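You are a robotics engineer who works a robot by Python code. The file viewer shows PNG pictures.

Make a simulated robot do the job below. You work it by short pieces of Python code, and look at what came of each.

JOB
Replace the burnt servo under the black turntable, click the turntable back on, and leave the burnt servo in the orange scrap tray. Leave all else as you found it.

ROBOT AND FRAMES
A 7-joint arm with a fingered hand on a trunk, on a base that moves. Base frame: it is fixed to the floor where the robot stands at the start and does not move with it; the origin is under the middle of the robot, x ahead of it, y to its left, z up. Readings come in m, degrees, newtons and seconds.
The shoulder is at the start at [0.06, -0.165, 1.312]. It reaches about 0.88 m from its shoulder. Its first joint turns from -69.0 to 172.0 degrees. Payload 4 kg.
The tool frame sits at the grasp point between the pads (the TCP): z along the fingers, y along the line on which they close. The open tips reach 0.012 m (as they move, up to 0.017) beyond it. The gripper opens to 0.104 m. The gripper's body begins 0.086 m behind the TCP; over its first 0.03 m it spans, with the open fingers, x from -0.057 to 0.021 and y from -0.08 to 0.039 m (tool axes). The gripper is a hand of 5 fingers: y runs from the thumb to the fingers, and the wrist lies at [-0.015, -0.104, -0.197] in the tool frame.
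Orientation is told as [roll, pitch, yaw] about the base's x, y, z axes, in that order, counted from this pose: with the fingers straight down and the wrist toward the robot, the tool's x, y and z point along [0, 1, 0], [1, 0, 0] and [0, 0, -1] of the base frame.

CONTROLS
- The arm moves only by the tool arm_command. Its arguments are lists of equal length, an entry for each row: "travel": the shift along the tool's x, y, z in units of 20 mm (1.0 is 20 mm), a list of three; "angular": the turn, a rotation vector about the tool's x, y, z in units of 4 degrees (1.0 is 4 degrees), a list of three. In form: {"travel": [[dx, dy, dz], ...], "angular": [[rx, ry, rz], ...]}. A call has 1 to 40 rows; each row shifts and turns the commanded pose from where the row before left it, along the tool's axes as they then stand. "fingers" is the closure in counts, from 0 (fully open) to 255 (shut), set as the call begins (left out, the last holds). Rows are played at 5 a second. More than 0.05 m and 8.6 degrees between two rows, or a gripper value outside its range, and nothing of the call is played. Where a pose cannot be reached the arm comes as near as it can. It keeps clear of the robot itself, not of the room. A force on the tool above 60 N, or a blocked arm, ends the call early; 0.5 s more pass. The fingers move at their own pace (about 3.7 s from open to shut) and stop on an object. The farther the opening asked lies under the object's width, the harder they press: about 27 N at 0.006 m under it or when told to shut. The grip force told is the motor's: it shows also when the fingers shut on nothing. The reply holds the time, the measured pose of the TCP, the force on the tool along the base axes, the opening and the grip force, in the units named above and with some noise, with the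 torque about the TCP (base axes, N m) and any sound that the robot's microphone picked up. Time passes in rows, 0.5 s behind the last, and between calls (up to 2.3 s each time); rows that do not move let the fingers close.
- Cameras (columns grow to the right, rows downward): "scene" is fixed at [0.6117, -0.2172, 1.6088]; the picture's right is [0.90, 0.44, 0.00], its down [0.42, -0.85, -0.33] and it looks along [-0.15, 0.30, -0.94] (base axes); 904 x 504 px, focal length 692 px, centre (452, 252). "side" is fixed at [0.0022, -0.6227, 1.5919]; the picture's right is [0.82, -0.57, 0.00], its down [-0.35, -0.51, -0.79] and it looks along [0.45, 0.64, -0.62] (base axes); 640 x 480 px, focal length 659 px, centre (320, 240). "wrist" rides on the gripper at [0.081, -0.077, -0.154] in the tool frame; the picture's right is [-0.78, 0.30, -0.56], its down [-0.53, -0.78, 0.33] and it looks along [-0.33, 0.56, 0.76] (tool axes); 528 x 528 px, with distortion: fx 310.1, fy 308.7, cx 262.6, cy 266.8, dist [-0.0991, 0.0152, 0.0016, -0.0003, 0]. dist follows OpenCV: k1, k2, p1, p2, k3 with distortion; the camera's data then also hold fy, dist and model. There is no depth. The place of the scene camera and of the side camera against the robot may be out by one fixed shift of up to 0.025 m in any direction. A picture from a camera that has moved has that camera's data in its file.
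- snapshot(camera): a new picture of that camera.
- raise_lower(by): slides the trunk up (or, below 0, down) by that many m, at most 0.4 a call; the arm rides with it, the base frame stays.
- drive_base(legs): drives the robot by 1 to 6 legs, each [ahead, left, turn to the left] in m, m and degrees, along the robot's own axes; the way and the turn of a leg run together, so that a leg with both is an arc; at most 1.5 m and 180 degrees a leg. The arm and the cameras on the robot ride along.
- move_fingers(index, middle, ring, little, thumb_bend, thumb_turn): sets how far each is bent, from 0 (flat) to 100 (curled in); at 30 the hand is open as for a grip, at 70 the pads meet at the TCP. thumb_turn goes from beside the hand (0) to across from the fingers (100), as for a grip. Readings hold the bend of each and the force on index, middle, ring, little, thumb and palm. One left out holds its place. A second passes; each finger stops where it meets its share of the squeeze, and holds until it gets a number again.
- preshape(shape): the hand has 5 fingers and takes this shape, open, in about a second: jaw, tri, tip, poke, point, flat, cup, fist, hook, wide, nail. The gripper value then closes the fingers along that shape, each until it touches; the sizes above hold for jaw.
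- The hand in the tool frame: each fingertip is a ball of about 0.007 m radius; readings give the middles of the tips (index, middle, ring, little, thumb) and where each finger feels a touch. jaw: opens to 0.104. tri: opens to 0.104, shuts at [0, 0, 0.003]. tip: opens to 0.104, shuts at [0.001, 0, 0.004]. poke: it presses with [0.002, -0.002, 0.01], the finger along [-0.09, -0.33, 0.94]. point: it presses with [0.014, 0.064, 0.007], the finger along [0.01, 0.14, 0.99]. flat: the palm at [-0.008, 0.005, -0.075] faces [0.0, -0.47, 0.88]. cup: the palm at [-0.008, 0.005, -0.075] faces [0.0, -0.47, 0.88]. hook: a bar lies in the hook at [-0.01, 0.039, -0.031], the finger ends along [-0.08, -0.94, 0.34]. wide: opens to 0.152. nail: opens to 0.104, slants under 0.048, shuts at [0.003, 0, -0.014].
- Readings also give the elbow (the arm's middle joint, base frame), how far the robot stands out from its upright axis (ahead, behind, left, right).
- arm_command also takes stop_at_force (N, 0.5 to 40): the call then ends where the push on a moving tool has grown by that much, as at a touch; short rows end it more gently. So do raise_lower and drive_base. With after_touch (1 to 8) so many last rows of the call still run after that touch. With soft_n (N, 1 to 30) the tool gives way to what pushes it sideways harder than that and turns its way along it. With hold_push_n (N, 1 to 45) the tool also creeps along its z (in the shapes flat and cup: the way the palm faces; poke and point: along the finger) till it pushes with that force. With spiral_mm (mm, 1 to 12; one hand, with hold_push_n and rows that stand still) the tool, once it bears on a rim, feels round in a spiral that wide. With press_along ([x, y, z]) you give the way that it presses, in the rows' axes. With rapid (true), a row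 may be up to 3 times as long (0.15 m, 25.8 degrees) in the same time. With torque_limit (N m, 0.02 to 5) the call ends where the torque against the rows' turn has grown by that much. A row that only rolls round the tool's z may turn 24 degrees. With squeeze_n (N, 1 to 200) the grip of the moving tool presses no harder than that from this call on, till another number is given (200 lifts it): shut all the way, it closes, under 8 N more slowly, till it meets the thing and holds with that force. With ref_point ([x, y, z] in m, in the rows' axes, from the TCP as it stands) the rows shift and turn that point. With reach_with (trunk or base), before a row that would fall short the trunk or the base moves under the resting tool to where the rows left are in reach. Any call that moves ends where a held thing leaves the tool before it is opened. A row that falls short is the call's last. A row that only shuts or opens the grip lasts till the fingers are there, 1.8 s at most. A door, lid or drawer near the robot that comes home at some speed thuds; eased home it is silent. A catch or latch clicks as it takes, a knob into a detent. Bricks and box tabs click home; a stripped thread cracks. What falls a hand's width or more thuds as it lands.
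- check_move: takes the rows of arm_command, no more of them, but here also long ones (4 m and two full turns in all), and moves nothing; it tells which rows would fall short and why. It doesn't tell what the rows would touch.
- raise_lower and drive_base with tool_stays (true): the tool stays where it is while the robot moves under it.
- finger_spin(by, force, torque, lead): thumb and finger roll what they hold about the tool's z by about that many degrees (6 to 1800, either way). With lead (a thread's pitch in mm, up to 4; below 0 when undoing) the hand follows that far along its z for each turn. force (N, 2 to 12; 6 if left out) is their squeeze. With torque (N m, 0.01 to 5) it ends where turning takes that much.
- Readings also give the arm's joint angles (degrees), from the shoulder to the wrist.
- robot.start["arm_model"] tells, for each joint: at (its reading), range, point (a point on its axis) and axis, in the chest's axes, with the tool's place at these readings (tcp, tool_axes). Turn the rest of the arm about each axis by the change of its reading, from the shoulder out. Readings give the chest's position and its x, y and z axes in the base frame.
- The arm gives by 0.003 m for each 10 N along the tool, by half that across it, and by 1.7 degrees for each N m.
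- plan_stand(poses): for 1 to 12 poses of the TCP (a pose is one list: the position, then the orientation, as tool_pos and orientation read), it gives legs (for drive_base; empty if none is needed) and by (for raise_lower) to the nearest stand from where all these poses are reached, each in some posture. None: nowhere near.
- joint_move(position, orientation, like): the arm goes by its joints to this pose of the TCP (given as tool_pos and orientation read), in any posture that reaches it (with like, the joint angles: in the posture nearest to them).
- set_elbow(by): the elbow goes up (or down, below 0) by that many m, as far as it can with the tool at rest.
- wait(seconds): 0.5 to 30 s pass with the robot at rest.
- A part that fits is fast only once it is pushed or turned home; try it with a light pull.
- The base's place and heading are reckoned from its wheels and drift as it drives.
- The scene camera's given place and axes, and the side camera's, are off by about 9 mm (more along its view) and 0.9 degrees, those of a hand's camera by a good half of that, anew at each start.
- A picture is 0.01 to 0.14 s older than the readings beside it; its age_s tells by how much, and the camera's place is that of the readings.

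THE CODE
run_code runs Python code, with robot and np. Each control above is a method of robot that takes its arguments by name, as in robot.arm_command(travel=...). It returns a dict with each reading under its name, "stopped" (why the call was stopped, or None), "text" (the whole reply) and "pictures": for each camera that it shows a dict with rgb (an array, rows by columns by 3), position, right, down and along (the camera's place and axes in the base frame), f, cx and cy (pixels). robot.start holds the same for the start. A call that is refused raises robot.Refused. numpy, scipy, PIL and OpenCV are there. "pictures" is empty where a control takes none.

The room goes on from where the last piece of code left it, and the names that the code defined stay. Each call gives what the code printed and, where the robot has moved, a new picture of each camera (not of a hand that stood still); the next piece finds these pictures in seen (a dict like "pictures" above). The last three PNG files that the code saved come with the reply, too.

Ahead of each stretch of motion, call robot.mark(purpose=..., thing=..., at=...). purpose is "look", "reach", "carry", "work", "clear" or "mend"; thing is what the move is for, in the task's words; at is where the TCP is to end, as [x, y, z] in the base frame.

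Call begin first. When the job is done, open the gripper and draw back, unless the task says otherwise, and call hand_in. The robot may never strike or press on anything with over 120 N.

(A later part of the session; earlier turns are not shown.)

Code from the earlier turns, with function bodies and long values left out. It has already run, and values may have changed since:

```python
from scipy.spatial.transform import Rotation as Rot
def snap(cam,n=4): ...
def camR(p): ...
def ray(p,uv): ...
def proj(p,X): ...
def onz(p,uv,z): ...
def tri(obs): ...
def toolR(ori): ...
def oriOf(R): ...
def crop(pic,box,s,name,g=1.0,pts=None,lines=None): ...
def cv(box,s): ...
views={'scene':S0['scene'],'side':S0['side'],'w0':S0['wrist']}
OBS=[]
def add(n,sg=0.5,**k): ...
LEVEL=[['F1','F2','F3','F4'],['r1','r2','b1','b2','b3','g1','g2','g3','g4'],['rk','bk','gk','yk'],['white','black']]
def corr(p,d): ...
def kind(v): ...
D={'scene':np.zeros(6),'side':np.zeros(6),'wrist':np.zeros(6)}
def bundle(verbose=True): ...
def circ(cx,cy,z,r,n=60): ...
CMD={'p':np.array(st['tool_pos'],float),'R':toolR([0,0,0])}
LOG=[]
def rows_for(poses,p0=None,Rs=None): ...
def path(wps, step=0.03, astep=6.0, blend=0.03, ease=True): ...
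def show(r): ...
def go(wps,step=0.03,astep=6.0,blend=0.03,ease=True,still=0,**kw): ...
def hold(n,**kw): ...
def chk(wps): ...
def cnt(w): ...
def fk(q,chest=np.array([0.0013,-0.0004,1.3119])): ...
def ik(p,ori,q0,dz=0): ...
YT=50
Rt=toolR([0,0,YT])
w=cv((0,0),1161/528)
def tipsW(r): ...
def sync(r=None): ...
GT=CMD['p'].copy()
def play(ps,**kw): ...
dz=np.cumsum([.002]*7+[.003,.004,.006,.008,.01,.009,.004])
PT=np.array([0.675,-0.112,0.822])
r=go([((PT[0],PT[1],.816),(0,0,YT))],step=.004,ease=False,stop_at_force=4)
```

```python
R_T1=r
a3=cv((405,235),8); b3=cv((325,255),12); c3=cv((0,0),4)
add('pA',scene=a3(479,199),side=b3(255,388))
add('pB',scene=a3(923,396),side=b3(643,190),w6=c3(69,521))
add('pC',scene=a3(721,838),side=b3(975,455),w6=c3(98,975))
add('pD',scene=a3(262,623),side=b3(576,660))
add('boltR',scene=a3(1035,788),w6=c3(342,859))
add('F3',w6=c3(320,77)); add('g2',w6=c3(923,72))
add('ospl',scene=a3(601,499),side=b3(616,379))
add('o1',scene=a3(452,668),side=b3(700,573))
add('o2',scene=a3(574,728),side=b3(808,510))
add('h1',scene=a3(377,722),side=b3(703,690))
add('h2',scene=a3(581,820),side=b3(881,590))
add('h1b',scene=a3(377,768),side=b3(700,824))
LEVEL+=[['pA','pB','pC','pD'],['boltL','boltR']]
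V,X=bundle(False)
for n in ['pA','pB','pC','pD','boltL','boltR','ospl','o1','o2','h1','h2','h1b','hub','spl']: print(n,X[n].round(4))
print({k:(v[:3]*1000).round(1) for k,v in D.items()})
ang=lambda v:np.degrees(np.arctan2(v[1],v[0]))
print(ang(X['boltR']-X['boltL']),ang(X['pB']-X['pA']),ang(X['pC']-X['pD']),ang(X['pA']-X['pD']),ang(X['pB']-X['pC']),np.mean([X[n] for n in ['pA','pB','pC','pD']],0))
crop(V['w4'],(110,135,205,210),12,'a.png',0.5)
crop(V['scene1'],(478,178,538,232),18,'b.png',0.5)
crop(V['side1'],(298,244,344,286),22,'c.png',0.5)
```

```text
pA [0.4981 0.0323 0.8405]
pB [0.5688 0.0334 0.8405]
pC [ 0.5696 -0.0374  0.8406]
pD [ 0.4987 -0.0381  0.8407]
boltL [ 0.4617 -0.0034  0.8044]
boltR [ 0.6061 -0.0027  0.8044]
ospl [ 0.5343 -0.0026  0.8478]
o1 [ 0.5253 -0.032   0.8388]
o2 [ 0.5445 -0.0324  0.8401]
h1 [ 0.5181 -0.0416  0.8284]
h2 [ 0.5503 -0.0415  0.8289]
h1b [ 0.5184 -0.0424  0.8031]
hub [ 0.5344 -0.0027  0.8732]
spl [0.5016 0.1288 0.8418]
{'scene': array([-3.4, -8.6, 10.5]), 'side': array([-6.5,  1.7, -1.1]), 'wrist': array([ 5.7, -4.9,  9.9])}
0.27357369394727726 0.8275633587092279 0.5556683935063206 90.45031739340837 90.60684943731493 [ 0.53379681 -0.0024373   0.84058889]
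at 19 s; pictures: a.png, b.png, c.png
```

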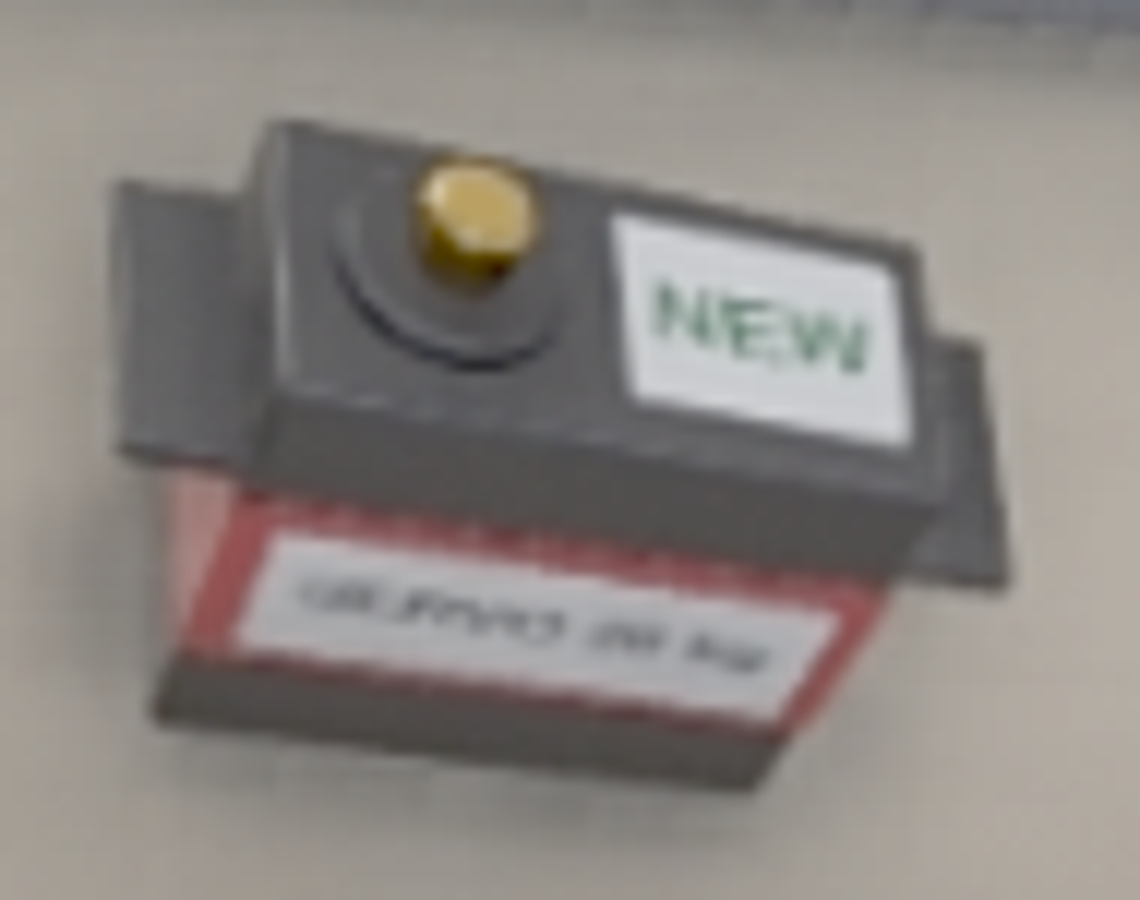

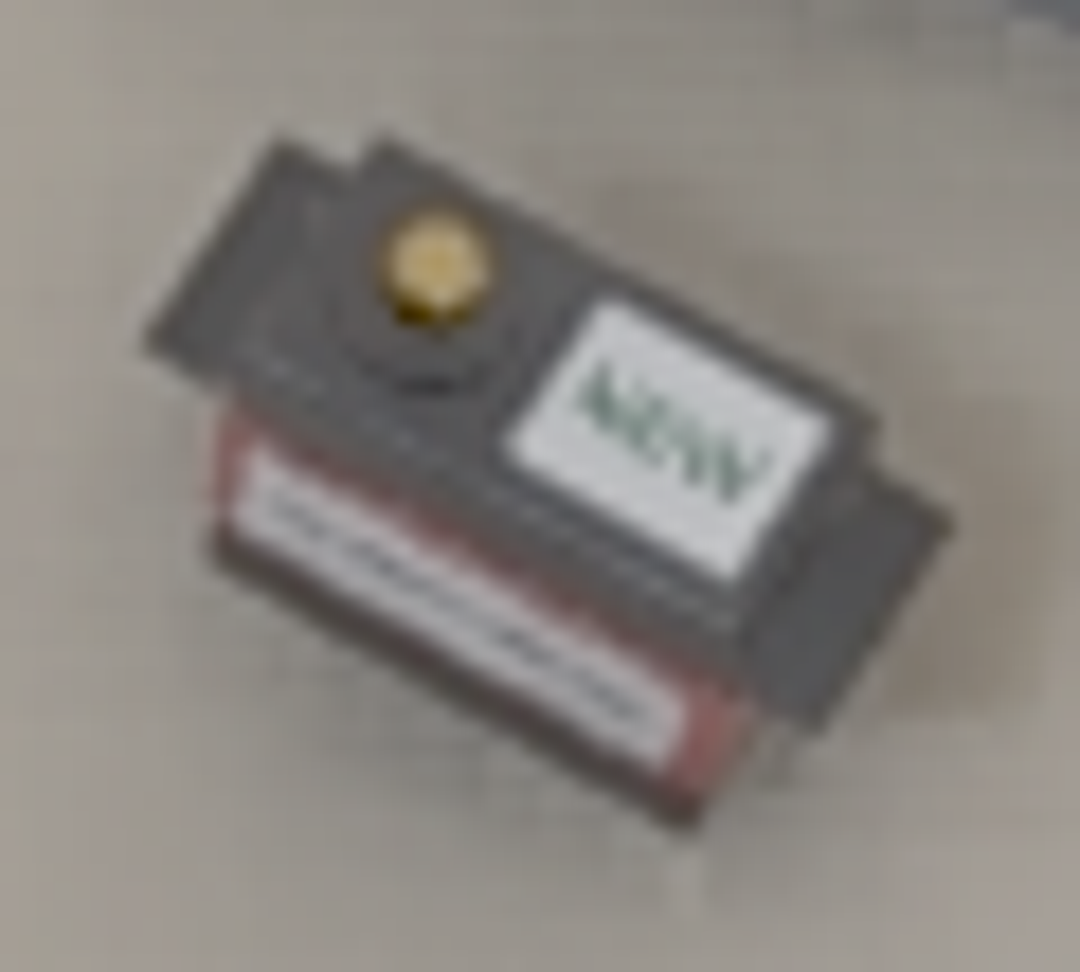

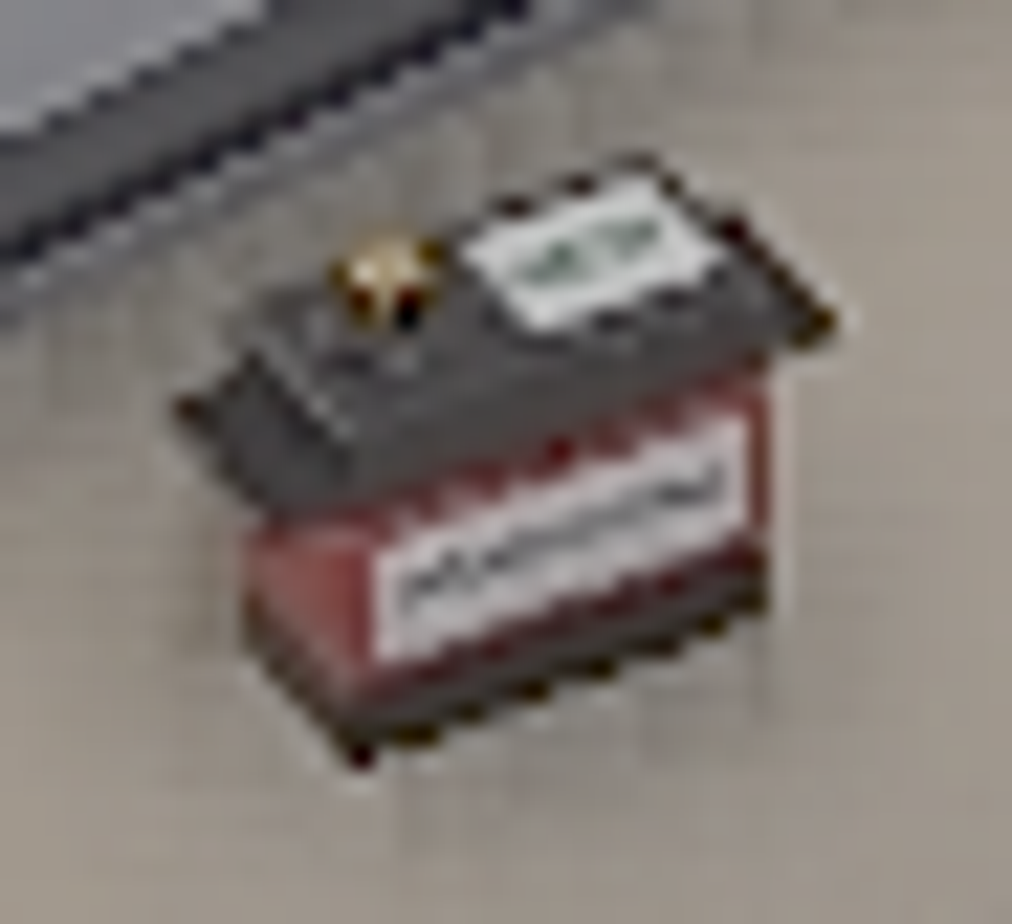

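```python
CMD['p']=np.array([PT[0],PT[1],.826]); CMD['R']=Rt.copy()
PTc=CMD['p'].copy()
robot.mark(purpose='clear',thing='black turntable',at=[PT[0],PT[1],.885])
r=hold(1,fingers=cnt(.048)); show(r); R_T2=r
views['w8']=snap('wrist',4)
OS=np.array([.5342,-.0122,.836]); YO=0.5
robot.mark(purpose='reach',thing='burnt servo',at=OS.tolist())
r=go([((PT[0],PT[1],.89),(0,0,YT)),((OS[0],OS[1],.89),(0,0,YO)),((OS[0],OS[1],.87),(0,0,YO))],step=.028,blend=.025); show(r)
views['w9']=snap('wrist',8)
crop(views['w9'],(0,0,528,528),2.2,'a.png',0.7)
crop(views['w9'],(130,220,330,420),6,'b.png',0.6)
crop(views['w8'],(100,210,360,480),4,'c.png',0.6)
```

```text
t: 21.2
tool_pos: [0.6774, -0.1105, 0.8266]
orientation: [-0.2, 0.0, 50.0]
ft_force: [0.3, 0.4, 0.7]
mean force: [0.08, 0.03, 0.29]
torque: [-0.03, 0.02, -0.02]
gripper_width: 0.0486
finger_force: 0.1
shape: tri
bend: [51.0, 51.0, 95.0, 97.0, 51.0, 100.0]
finger forces: [0.1, 0.2, 0.0, 0.0, 0.0, 0.1]
fingertips: [[0.0078, 0.031, 0.0037], [-0.0076, 0.0329, 0.0045], [-0.0246, -0.0067, -0.0556], [-0.037, -0.0077, -0.063], [-0.0001, -0.031, 0.0033]]
joint angles: [45.9, 19.1, -34.0, 55.4, 59.6, -61.0, -41.8]
elbow: [0.3051, -0.2657, 1.0395]
joints allow a turn about the tool's z of: [130.0, -30.0]
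trunk travel left (down, up): [-0.748, 0.162]
robot x, y, heading: [-0.0036, 0.0018, 0.0]
stands out: [0.739, 0.24, 0.24, 0.343]
chest position: [0.0047, -0.003, 1.2509]
chest axes: [[1.0, 0.0, -0.0031], [0.0, 1.0, 0.0021], [0.0031, -0.0021, 1.0]]
t: 24.4
tool_pos: [0.5346, -0.0125, 0.8706]
orientation: [0.1, -0.3, 0.7]
ft_force: [0.3, 1.0, -0.8]
torque: [-0.01, -0.01, -0.03]
gripper_width: 0.0483
finger_force: 0.1
shape: tri
bend: [51.0, 51.0, 95.0, 96.0, 51.0, 100.0]
finger forces: [0.0, 0.0, 0.0, 0.0, 0.0, 0.0]
fingertips: [[0.0078, 0.031, 0.0037], [-0.0076, 0.0329, 0.0045], [-0.0246, -0.0067, -0.0556], [-0.0364, -0.0093, -0.0618], [-0.0001, -0.031, 0.0033]]
joint angles: [24.4, 14.3, -39.4, 105.2, 2.8, -85.8, 40.8]
elbow: [0.2094, -0.2368, 0.9561]
joints allow a turn about the tool's z of: [70.0, -220.0]
trunk travel left (down, up): [-0.748, 0.162]
robot x, y, heading: [-0.0036, 0.0018, 0.0]
stands out: [0.6, 0.24, 0.24, 0.309]
chest position: [0.0015, -0.0028, 1.2516]
chest axes: [[1.0, 0.0, -0.0021], [0.0, 1.0, 0.0015], [0.0021, -0.0015, 1.0]]
at 24 s; pictures: scene, wrist, side, a.png, b.png, c.png
```

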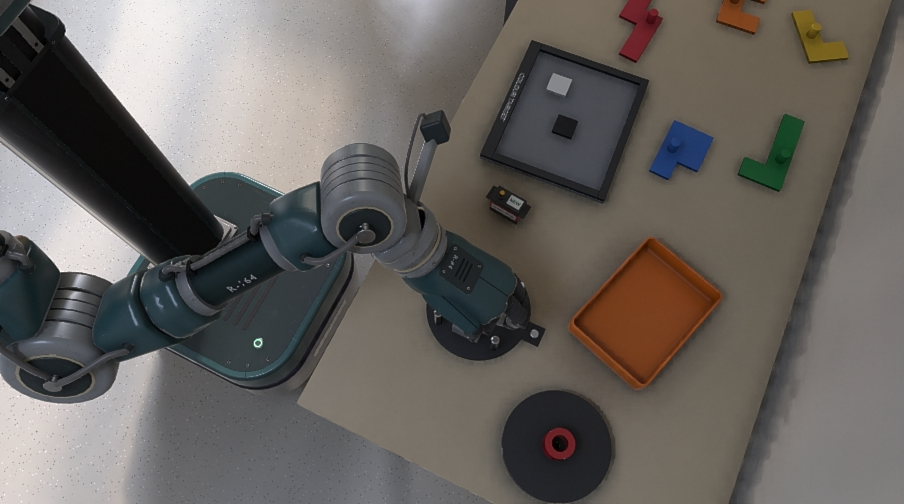

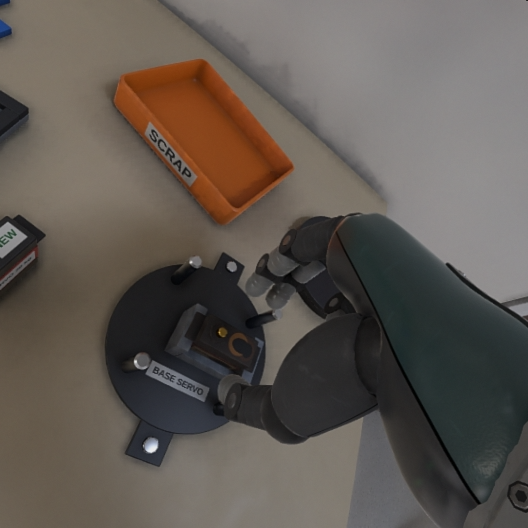

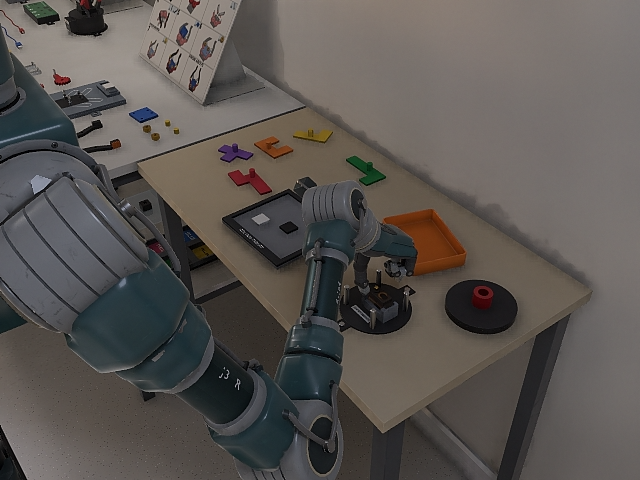

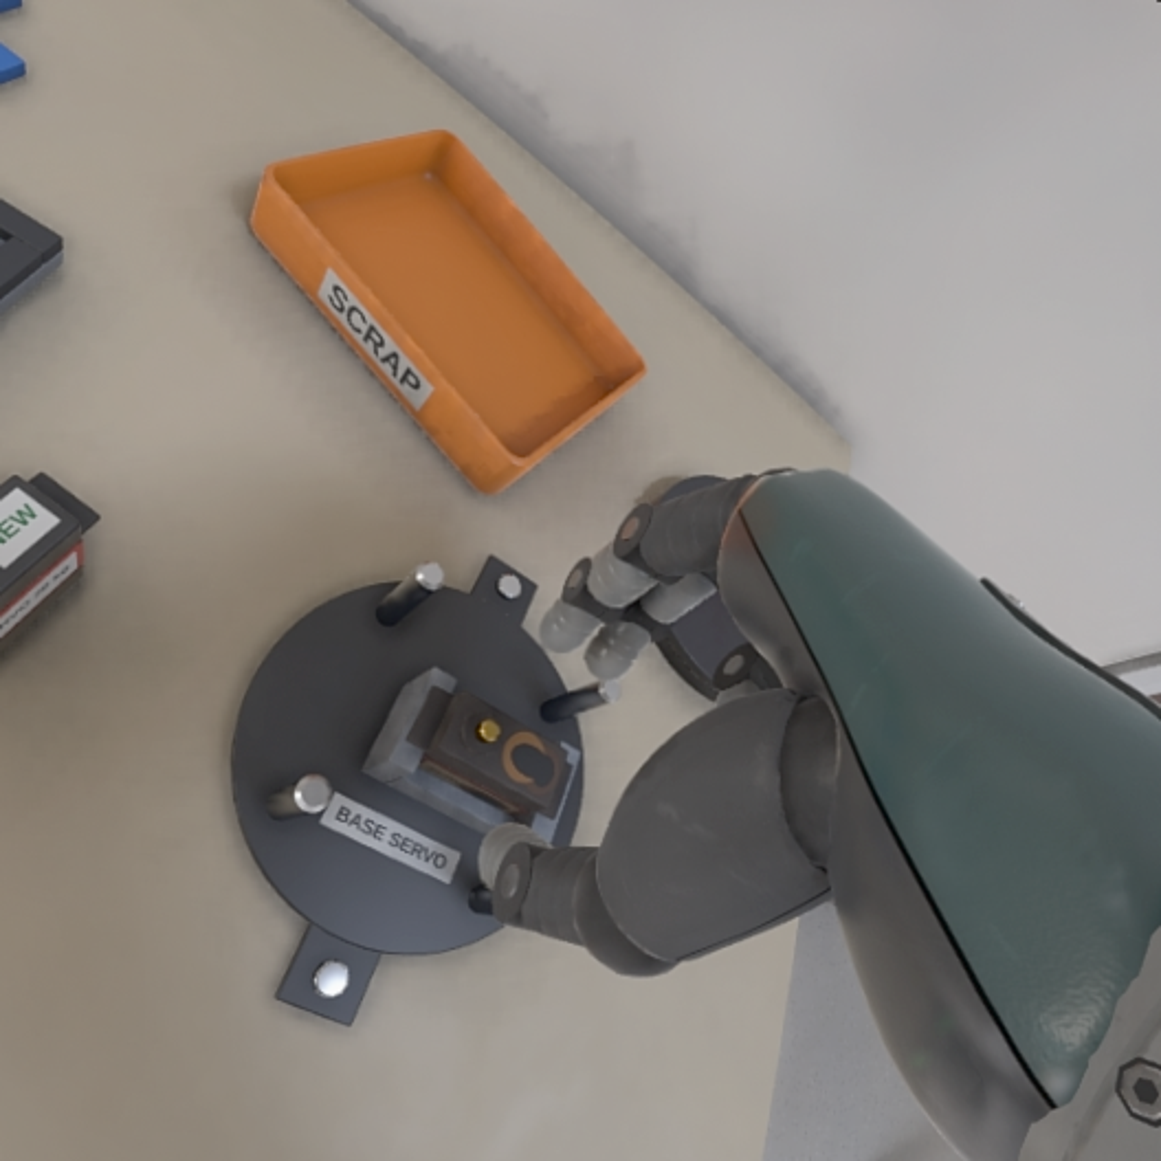

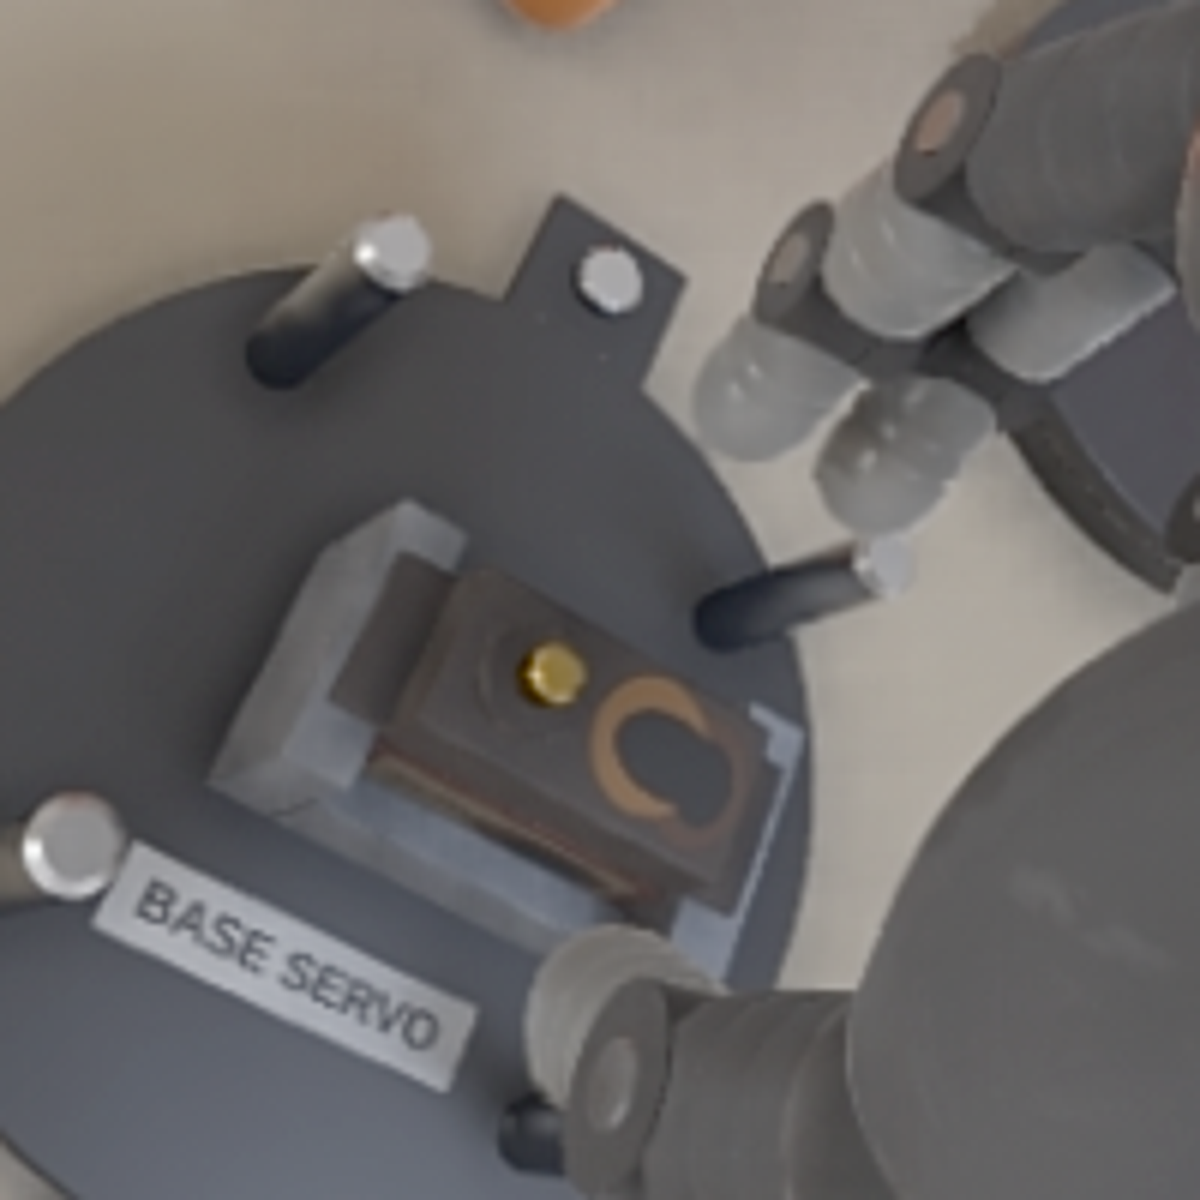

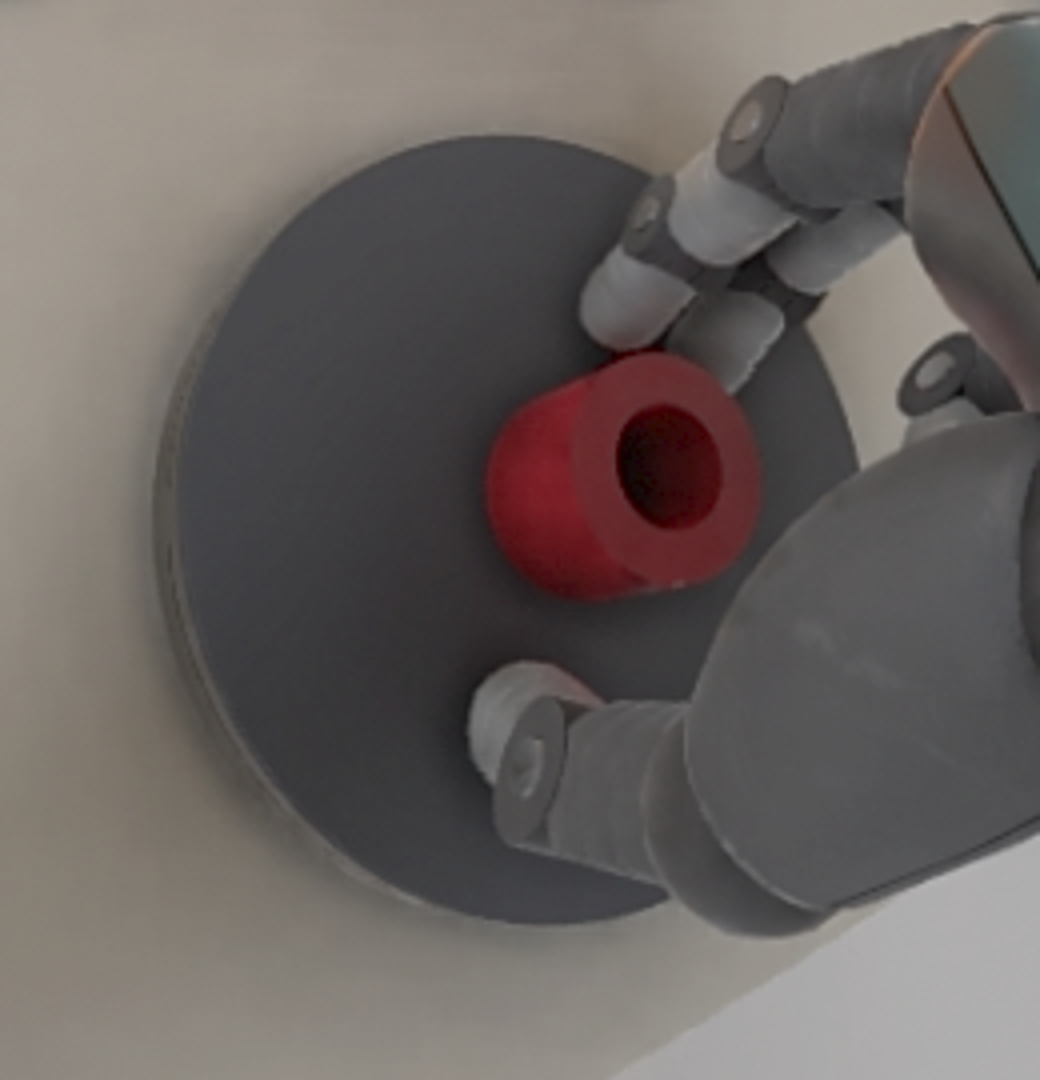

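```python
d=cv((130,220),6)
add('pA',w9=d(74,845)); add('pB',w9=d(394,252)); add('pC',w9=d(884,566)); add('boltR',w9=d(612,280)); add('boltL',w9=w(331,978)); add('ospl',w9=d(558,671))
add('F3',w9=w(63,239)); add('o1',w9=d(706,886))
e=cv((110,135),12); f_=cv((478,178),18); k_=cv((298,244),22)
add('spl',w4=e(482,207))
add('L1',w4=e(610,210),scene=f_(608,290),side=k_(458,250))
add('L2',w4=e(895,265),scene=f_(838,425),side=k_(645,172),w9=w(18,488))
add('L3',w4=e(914,450),scene=f_(732,587),side=k_(728,255),w9=w(61,519))
add('L4',w4=e(635,402),scene=f_(500,450),side=k_(535,335))
w4c=cv((100,210),4)
add('hub',w4=w4c(670,464)); add('boltL',w4=w4c(36,646))
LEVEL+=[['L1','L2','L3','L4']]
allv=dict(views)
def rebundle():
    global views,V,X
    allv.update(views)
    used={o[1] for o in OBS}
    views={k:v for k,v in allv.items() if k in used}
    V,X=bundle(False)
    for k,v in allv.items():
        if k not in V: V[k]=corr(v,D[kind(k)])
    views=dict(allv)
rebundle()
for n in ['pA','pB','pC','pD','boltL','boltR','ospl','o1','o2','h1','h2','hub','spl','L1','L2','L3','L4']: print(n,X[n].round(4),{v:(proj(V[v],X[n])-uv).round(1).tolist() for n_,v,uv,sg in OBS if n_==n})
print({k:((v[:3]*1000).round(1),np.degrees(v[3:]).round(2)) for k,v in D.items()})
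print(ang(X['boltR']-X['boltL']),ang(X['pB']-X['pA']),ang(X['pC']-X['pD']),ang(X['pA']-X['pD']),ang(X['pB']-X['pC']),np.mean([X[n] for n in ['pA','pB','pC','pD']],0))
print(ang(X['L2']-X['L1']),ang(X['L3']-X['L4']),ang((X['L2']+X['L3'])/2-X['spl']))
def rect(x0,x1,y0,y1,z): return np.array([[x0,y0,z],[x1,y0,z],[x1,y1,z],[x0,y1,z],[x0,y0,z]])
SH=.038
def servo_lines(c,R):
    # origin: middle of the top face, x toward the shaft, z up
    L=[rect(-.02,.02,-.01,.01,0),rect(-.02,.02,-.01,.01,-SH),rect(-.027,.027,-.0095,.0095,-.0085),circ(.01,0,.008,.003)]
    L+=[np.array([[x,y,0],[x,y,-SH]]) for x in(-.02,.02) for y in(-.01,.01)]
    return [l@R.T+c for l in L]
Rz=lambda a:Rot.from_euler('z',a,degrees=True).as_matrix()
co=X['ospl']-Rz(90.5)@[.01,0,.008]
crop(V['w9'],(150,285,280,395),9,'a.png',0.55,lines=[proj(V['w9'],l) for l in servo_lines(co,Rz(90.5))])
cn=X['spl']-Rz(174)@[.01,0,.008]
crop(V['w4'],(110,135,205,210),12,'b.png',0.55,lines=[proj(V['w4'],l) for l in servo_lines(cn,Rz(174))])
print(co,cn)
```

```text
pA [0.4981 0.0328 0.8413] {'scene': [0.1, -0.2], 'side': [0.5, -0.7], 'w9': [0.0, 0.2]}
pB [0.5684 0.0333 0.8413] {'scene': [0.1, 0.2], 'side': [0.4, -0.4], 'w6': [-0.0, -0.1], 'w9': [-0.1, 0.3]}
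pC [ 0.569  -0.0375  0.8415] {'scene': [-0.2, -0.3], 'side': [-0.1, -0.1], 'w6': [0.1, 0.3], 'w9': [-0.2, -0.2]}
pD [ 0.4982 -0.0378  0.8414] {'scene': [0.2, -0.1], 'side': [0.1, 0.4]}
boltL [ 0.4615 -0.0029  0.8041] {'scene': [0.2, -0.1], 'side': [0.1, 0.4], 'w1': [0.1, -0.2], 'w2': [0.4, -0.1], 'w9': [0.0, 0.2], 'w4': [-0.3, 0.1]}
boltR [ 0.6056 -0.0022  0.804 ] {'scene': [-0.2, -0.1], 'w6': [0.1, -0.0], 'w9': [0.0, -0.0]}
ospl [ 0.534  -0.0018  0.8471] {'scene': [0.2, -0.3], 'side': [0.1, 0.3], 'w9': [0.1, 0.1]}
o1 [ 0.5246 -0.0312  0.8378] {'scene': [-0.0, -0.1], 'side': [-0.3, 0.4], 'w9': [0.1, -0.2]}
o2 [ 0.5441 -0.032   0.8402] {'scene': [-0.0, -0.1], 'side': [0.2, 0.1]}
h1 [ 0.5177 -0.0411  0.8285] {'scene': [0.0, 0.2], 'side': [-0.2, -0.1]}
h2 [ 0.5499 -0.0412  0.829 ] {'scene': [0.0, 0.0], 'side': [-0.0, -0.0]}
hub [ 0.5341 -0.0022  0.8729] {'scene': [-0.1, -0.2], 'side': [0.1, 0.2], 'w1': [0.2, -0.3], 'w2': [-0.5, -0.2], 'w4': [0.3, 0.4]}
spl [0.5014 0.129  0.8421] {'scene': [0.1, 0.2], 'side': [0.3, -0.0], 'w0': [-0.0, -0.6], 'w1': [0.1, 0.3], 'w2': [-0.2, 0.2], 'w4': [-0.2, -0.3]}
L1 [0.5119 0.1347 0.8357] {'w4': [-0.0, -0.0], 'scene': [-0.1, 0.3], 'side': [-0.1, -0.5]}
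L2 [0.5292 0.1323 0.8358] {'w4': [-0.2, 0.6], 'scene': [-0.6, 0.1], 'side': [0.0, 0.1], 'w9': [-0.1, -0.7]}
L3 [0.528  0.1196 0.8357] {'w4': [0.0, -0.3], 'scene': [0.1, -0.6], 'side': [-0.2, 0.3], 'w9': [0.3, 0.1]}
L4 [0.5107 0.121  0.8358] {'w4': [-0.3, -0.0], 'scene': [0.3, 0.2], 'side': [0.2, -0.2]}
{'scene': (array([-4.6, -8.1, 11.3]), array([ 0.38, -0.11,  0.26])), 'side': (array([-7.6,  2.4, -0.7]), array([ 0.05, -0.15,  0.72])), 'wrist': (array([ 5.2, -5.2,  9.1]), array([-0.35, -0.31, -0.12]))}
0.27557864867346116 0.4323290190117173 0.30636576070946275 90.07505096340769 90.43118105759929 [ 0.53344422 -0.00231624  0.84137786]
-7.791769799181828 -4.681468441364421 -6.497044092428405
[ 0.53408849 -0.01177493  0.83910568] [0.51135514 0.12799381 0.83406072]
at 24 s; pictures: a.png, b.png
```

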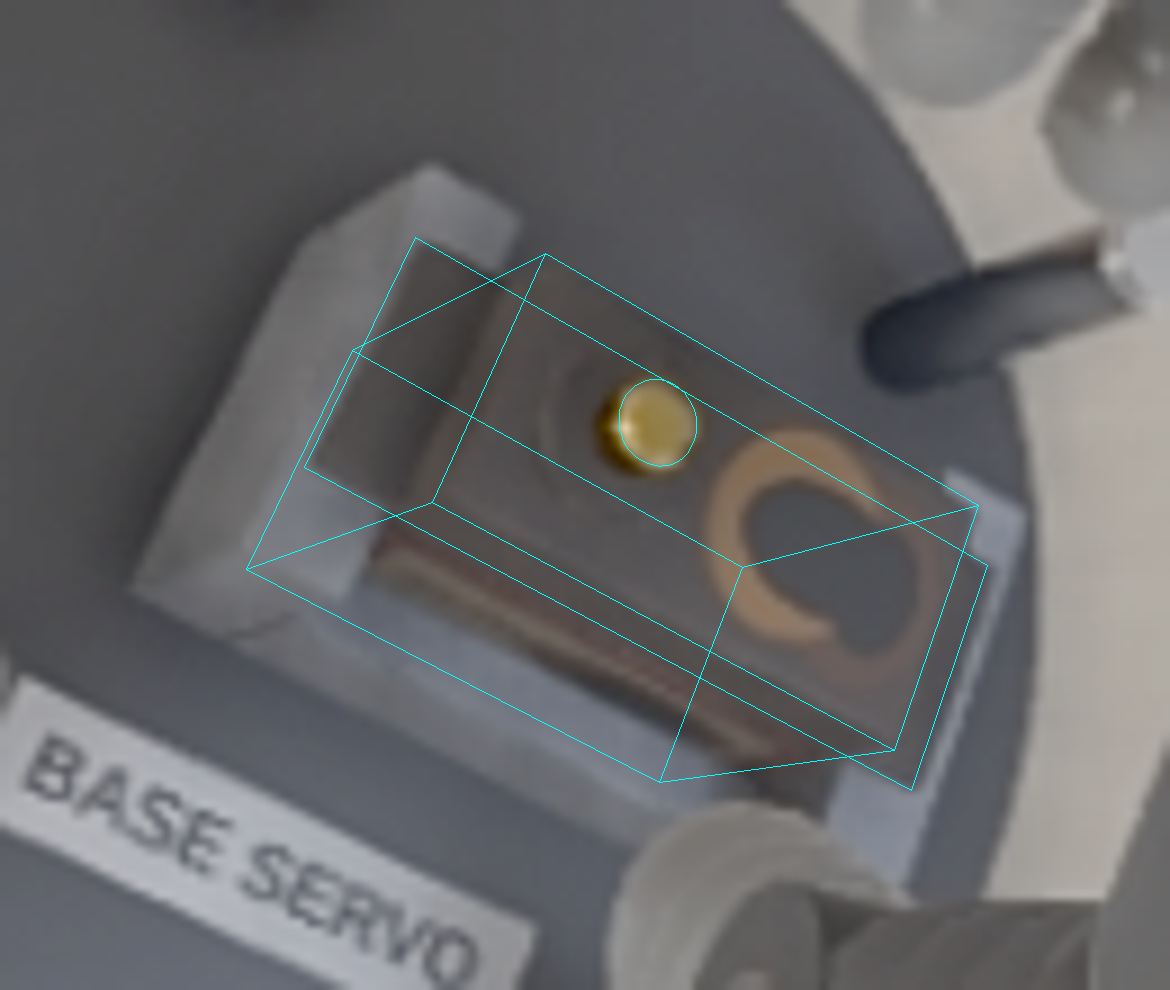

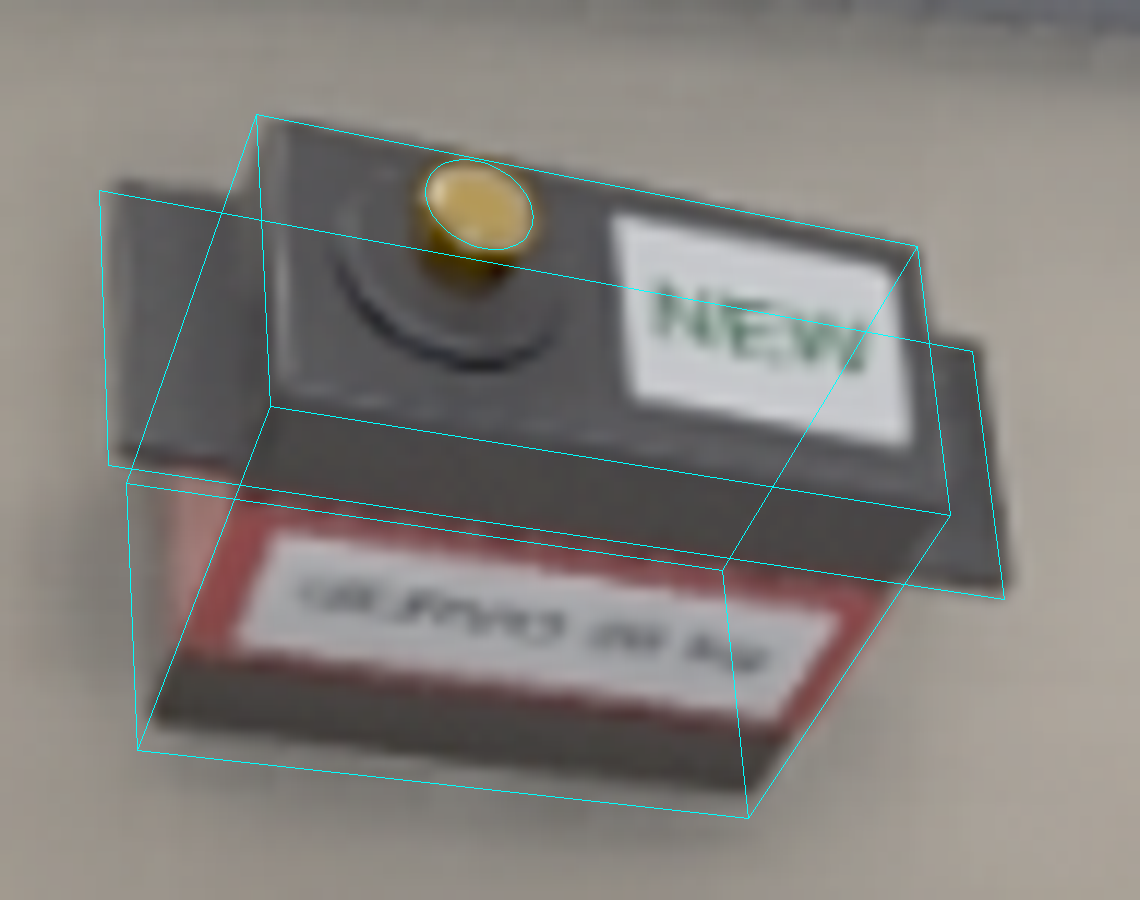

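```python
OS=np.array([.5338,-.012,.8345]); YO=0.2
robot.mark(purpose='reach',thing='burnt servo',at=OS.tolist())
r=go([(OS,(0,0,YO))],step=.012,fingers=cnt(.034)); show(r)
views['w10']=snap('wrist',6)
r=hold(3,fingers=255); show(r); R_O0=r
views['w11']=snap('wrist',6)
crop(views['w10'],(160,250,330,410),7,'a.png',0.55)
crop(views['w11'],(160,250,330,410),7,'b.png',0.55)
```

```text
t: 25.7
tool_pos: [0.5351, -0.0106, 0.8333]
orientation: [0.3, -0.1, 0.3]
ft_force: [0.1, -0.3, 0.3]
torque: [-0.01, 0.0, 0.02]
gripper_width: 0.0342
finger_force: 0.0
shape: tri
bend: [57.0, 57.0, 95.0, 96.0, 57.0, 100.0]
finger forces: [0.1, 0.0, 0.0, 0.0, 0.0, 0.1]
fingertips: [[0.0086, 0.024, 0.0034], [-0.0087, 0.0237, 0.0037], [-0.0246, -0.0067, -0.0556], [-0.0363, -0.0092, -0.0626], [0.0003, -0.0252, 0.0027]]
joint angles: [22.0, 14.0, -40.3, 101.0, 0.5, -80.2, 42.1]
elbow: [0.1984, -0.2355, 0.9473]
joints allow a turn about the tool's z of: [80.0, -210.0]
trunk travel left (down, up): [-0.748, 0.162]
robot x, y, heading: [-0.0036, 0.0018, 0.0]
stands out: [0.596, 0.24, 0.24, 0.307]
chest position: [0.0014, -0.0028, 1.2516]
chest axes: [[1.0, 0.0, -0.002], [0.0, 1.0, 0.0015], [0.002, -0.0015, 1.0]]
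t: 27.5
tool_pos: [0.5349, -0.0106, 0.8326]
orientation: [0.2, -0.1, 0.3]
ft_force: [-0.6, 0.2, -0.1]
mean force: [0.11, -0.31, 0.39]
torque: [0.01, 0.0, -0.05]
gripper_width: 0.0142
finger_force: 27.1
shape: tri
bend: [64.0, 64.0, 99.0, 100.0, 65.0, 100.0]
finger forces: [11.9, 12.9, 0.0, 0.0, 25.2, 0.1]
fingertips: [[0.0095, 0.0157, 0.0041], [-0.0068, 0.0147, 0.0032], [-0.0249, -0.0071, -0.0621], [-0.0354, -0.0085, -0.0674], [0.0002, -0.0135, 0.0032]]
touch: [[0.0095, 0.0102, 0.0024], [-0.0081, 0.0113, 0.0026], -, -, [0.0006, -0.0094, 0.0033]]
joint angles: [22.0, 14.0, -40.3, 101.0, 0.5, -80.2, 42.1]
elbow: [0.1984, -0.2355, 0.9473]
joints allow a turn about the tool's z of: [80.0, -210.0]
trunk travel left (down, up): [-0.748, 0.162]
robot x, y, heading: [-0.0036, 0.0018, 0.0]
stands out: [0.589, 0.24, 0.24, 0.307]
chest position: [0.0014, -0.0029, 1.2516]
chest axes: [[1.0, -0.0001, -0.002], [0.0001, 1.0, 0.0016], [0.002, -0.0016, 1.0]]
at 28 s; pictures: scene, wrist, side, a.png, b.png
```

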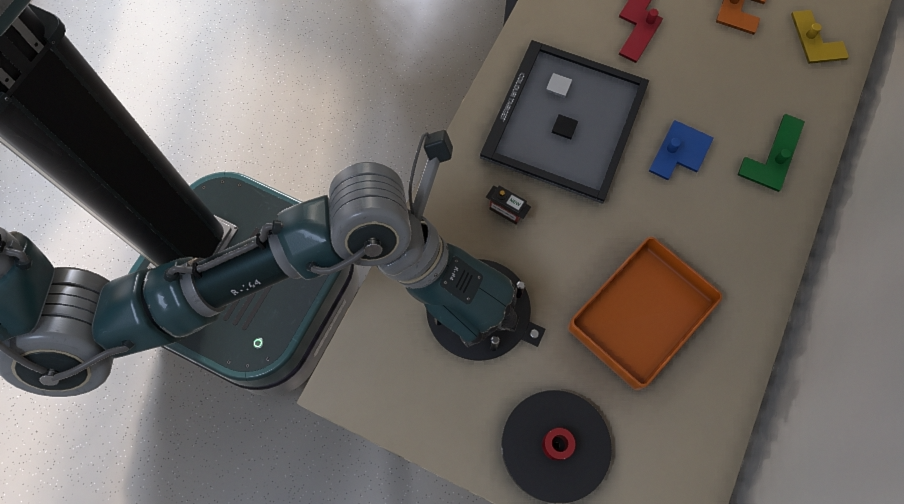

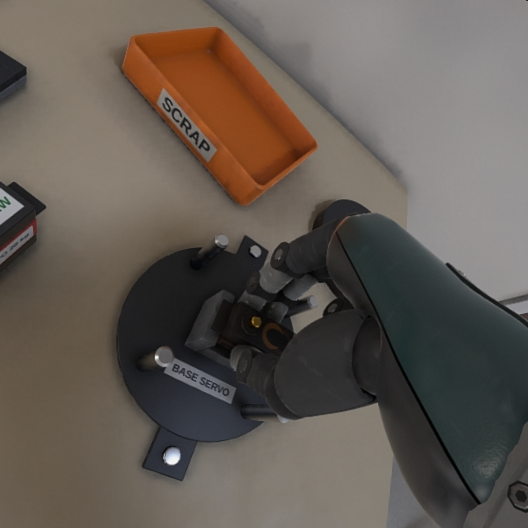

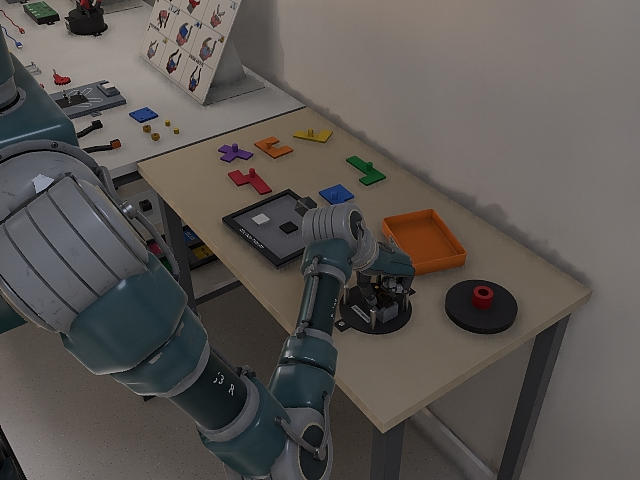

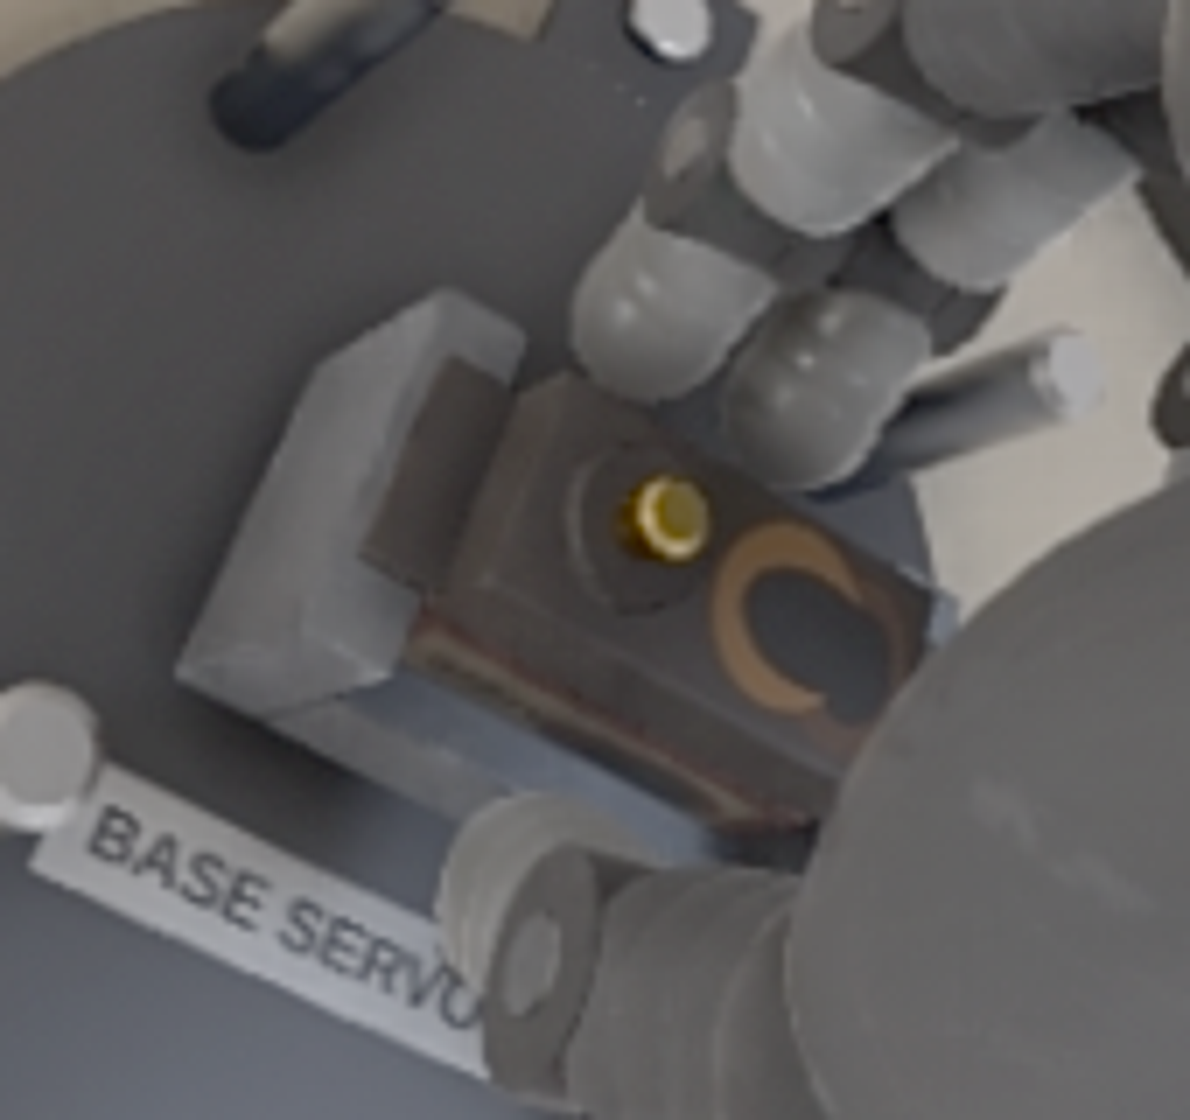

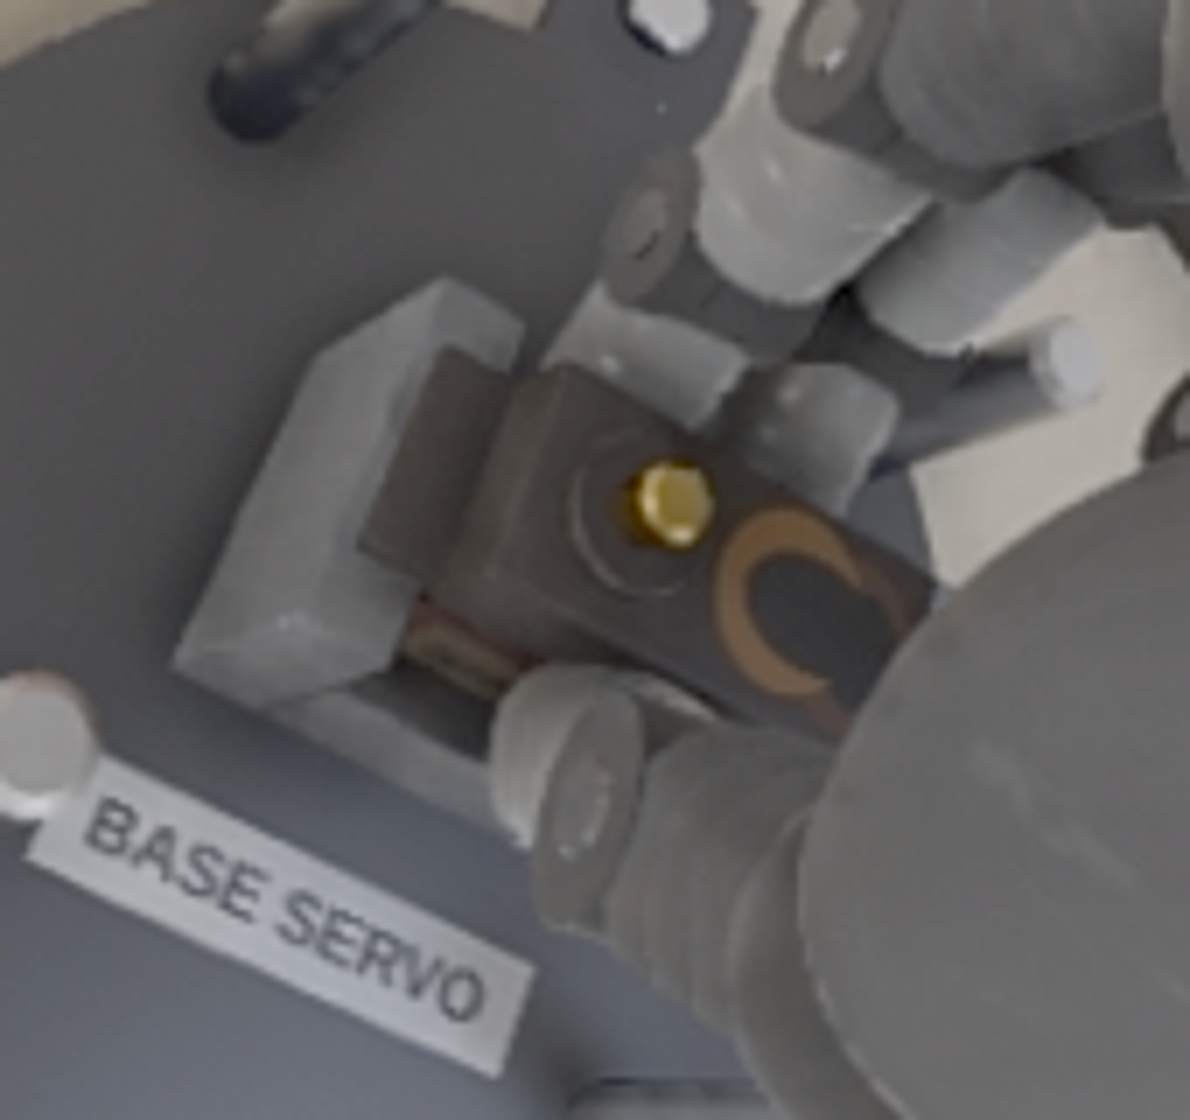

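```python
robot.mark(purpose='work',thing='burnt servo',at=[OS[0],OS[1],.885])
Ro=toolR([0,0,YO])
dz=np.cumsum([.002,.002,.003,.003,.004,.005,.006,.008,.01,.008])
r=play([(OS+[0.0005,0.0005,d_],Ro) for d_ in dz]); show(r)
views['w12']=snap('wrist',4)
if not r['stopped'] and r['gripper_width']>.01:
    TR=np.array([.708,.068,.83]); YR=15
    robot.mark(purpose='carry',thing='burnt servo',at=TR.tolist())
    r=go([((.55,-.004,.897),(0,0,2)),((TR[0],TR[1],.89),(0,0,YR)),((TR[0],TR[1],.842),(0,0,YR))],step=.028,blend=.025); show(r)
    views['w13']=snap('wrist',4); views['scene2']=snap('scene',8); views['side2']=snap('side',8)
    crop(views['scene2'],(405,235,555,370),8,'a.png',0.6)
    crop(views['side2'],(325,255,425,345),12,'b.png',0.6)
crop(views['w12'],(130,250,330,410),6,'c.png',0.55)
```

```text
t: 30.0
tool_pos: [0.5357, -0.0103, 0.885]
orientation: [0.3, -0.1, 0.3]
ft_force: [0.2, -0.6, -1.6]
torque: [-0.01, 0.01, 0.0]
gripper_width: 0.0146
finger_force: 27.0
shape: tri
bend: [64.0, 65.0, 100.0, 100.0, 65.0, 100.0]
finger forces: [13.9, 11.6, 0.1, 0.1, 25.5, 0.1]
fingertips: [[0.0095, 0.0157, 0.0041], [-0.011, 0.0151, 0.0033], [-0.025, -0.0035, -0.0659], [-0.0368, -0.0047, -0.0703], [0.0002, -0.0135, 0.0032]]
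touch: [[0.0098, 0.0114, 0.0038], [-0.0108, 0.0103, 0.0031], -, -, [0.0001, -0.0087, 0.0038]]
joint angles: [25.8, 13.8, -39.4, 106.2, 3.2, -88.4, 41.1]
elbow: [0.2207, -0.2328, 0.9606]
joints allow a turn about the tool's z of: [60.0, -220.0]
trunk travel left (down, up): [-0.748, 0.162]
robot x, y, heading: [-0.0036, 0.0018, 0.0]
stands out: [0.59, 0.24, 0.24, 0.306]
chest position: [0.0017, -0.0026, 1.2513]
chest axes: [[1.0, 0.0001, -0.0023], [-0.0001, 1.0, 0.0014], [0.0023, -0.0014, 1.0]]
t: 32.6
tool_pos: [0.7094, 0.0713, 0.843]
orientation: [0.0, -0.2, 15.1]
ft_force: [0.0, 0.2, -1.1]
torque: [0.01, 0.01, 0.0]
gripper_width: 0.0146
finger_force: 26.8
shape: tri
bend: [64.0, 65.0, 100.0, 100.0, 65.0, 100.0]
finger forces: [12.5, 12.5, 0.1, 0.0, 24.9, 0.0]
fingertips: [[0.008, 0.0152, 0.0047], [-0.0103, 0.0145, 0.0028], [-0.025, -0.0035, -0.0659], [-0.0368, -0.0047, -0.0703], [0.0002, -0.0135, 0.0032]]
touch: [[0.0077, 0.0111, 0.0031], [-0.0104, 0.0112, 0.0038], -, -, [0.0, -0.0094, 0.0038]]
joint angles: [52.7, -1.5, -47.8, 47.8, 20.9, -54.9, 24.0]
elbow: [0.3385, -0.1446, 1.0566]
joints allow a turn about the tool's z of: [50.0, -40.0]
trunk travel left (down, up): [-0.748, 0.162]
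robot x, y, heading: [-0.0036, 0.0018, 0.0]
stands out: [0.767, 0.24, 0.24, 0.24]
chest position: [0.0051, -0.0012, 1.2527]
chest axes: [[1.0, 0.0, -0.0034], [0.0, 1.0, 0.0008], [0.0034, -0.0008, 1.0]]
at 33 s; pictures: scene, wrist, side, a.png, b.png, c.png
```

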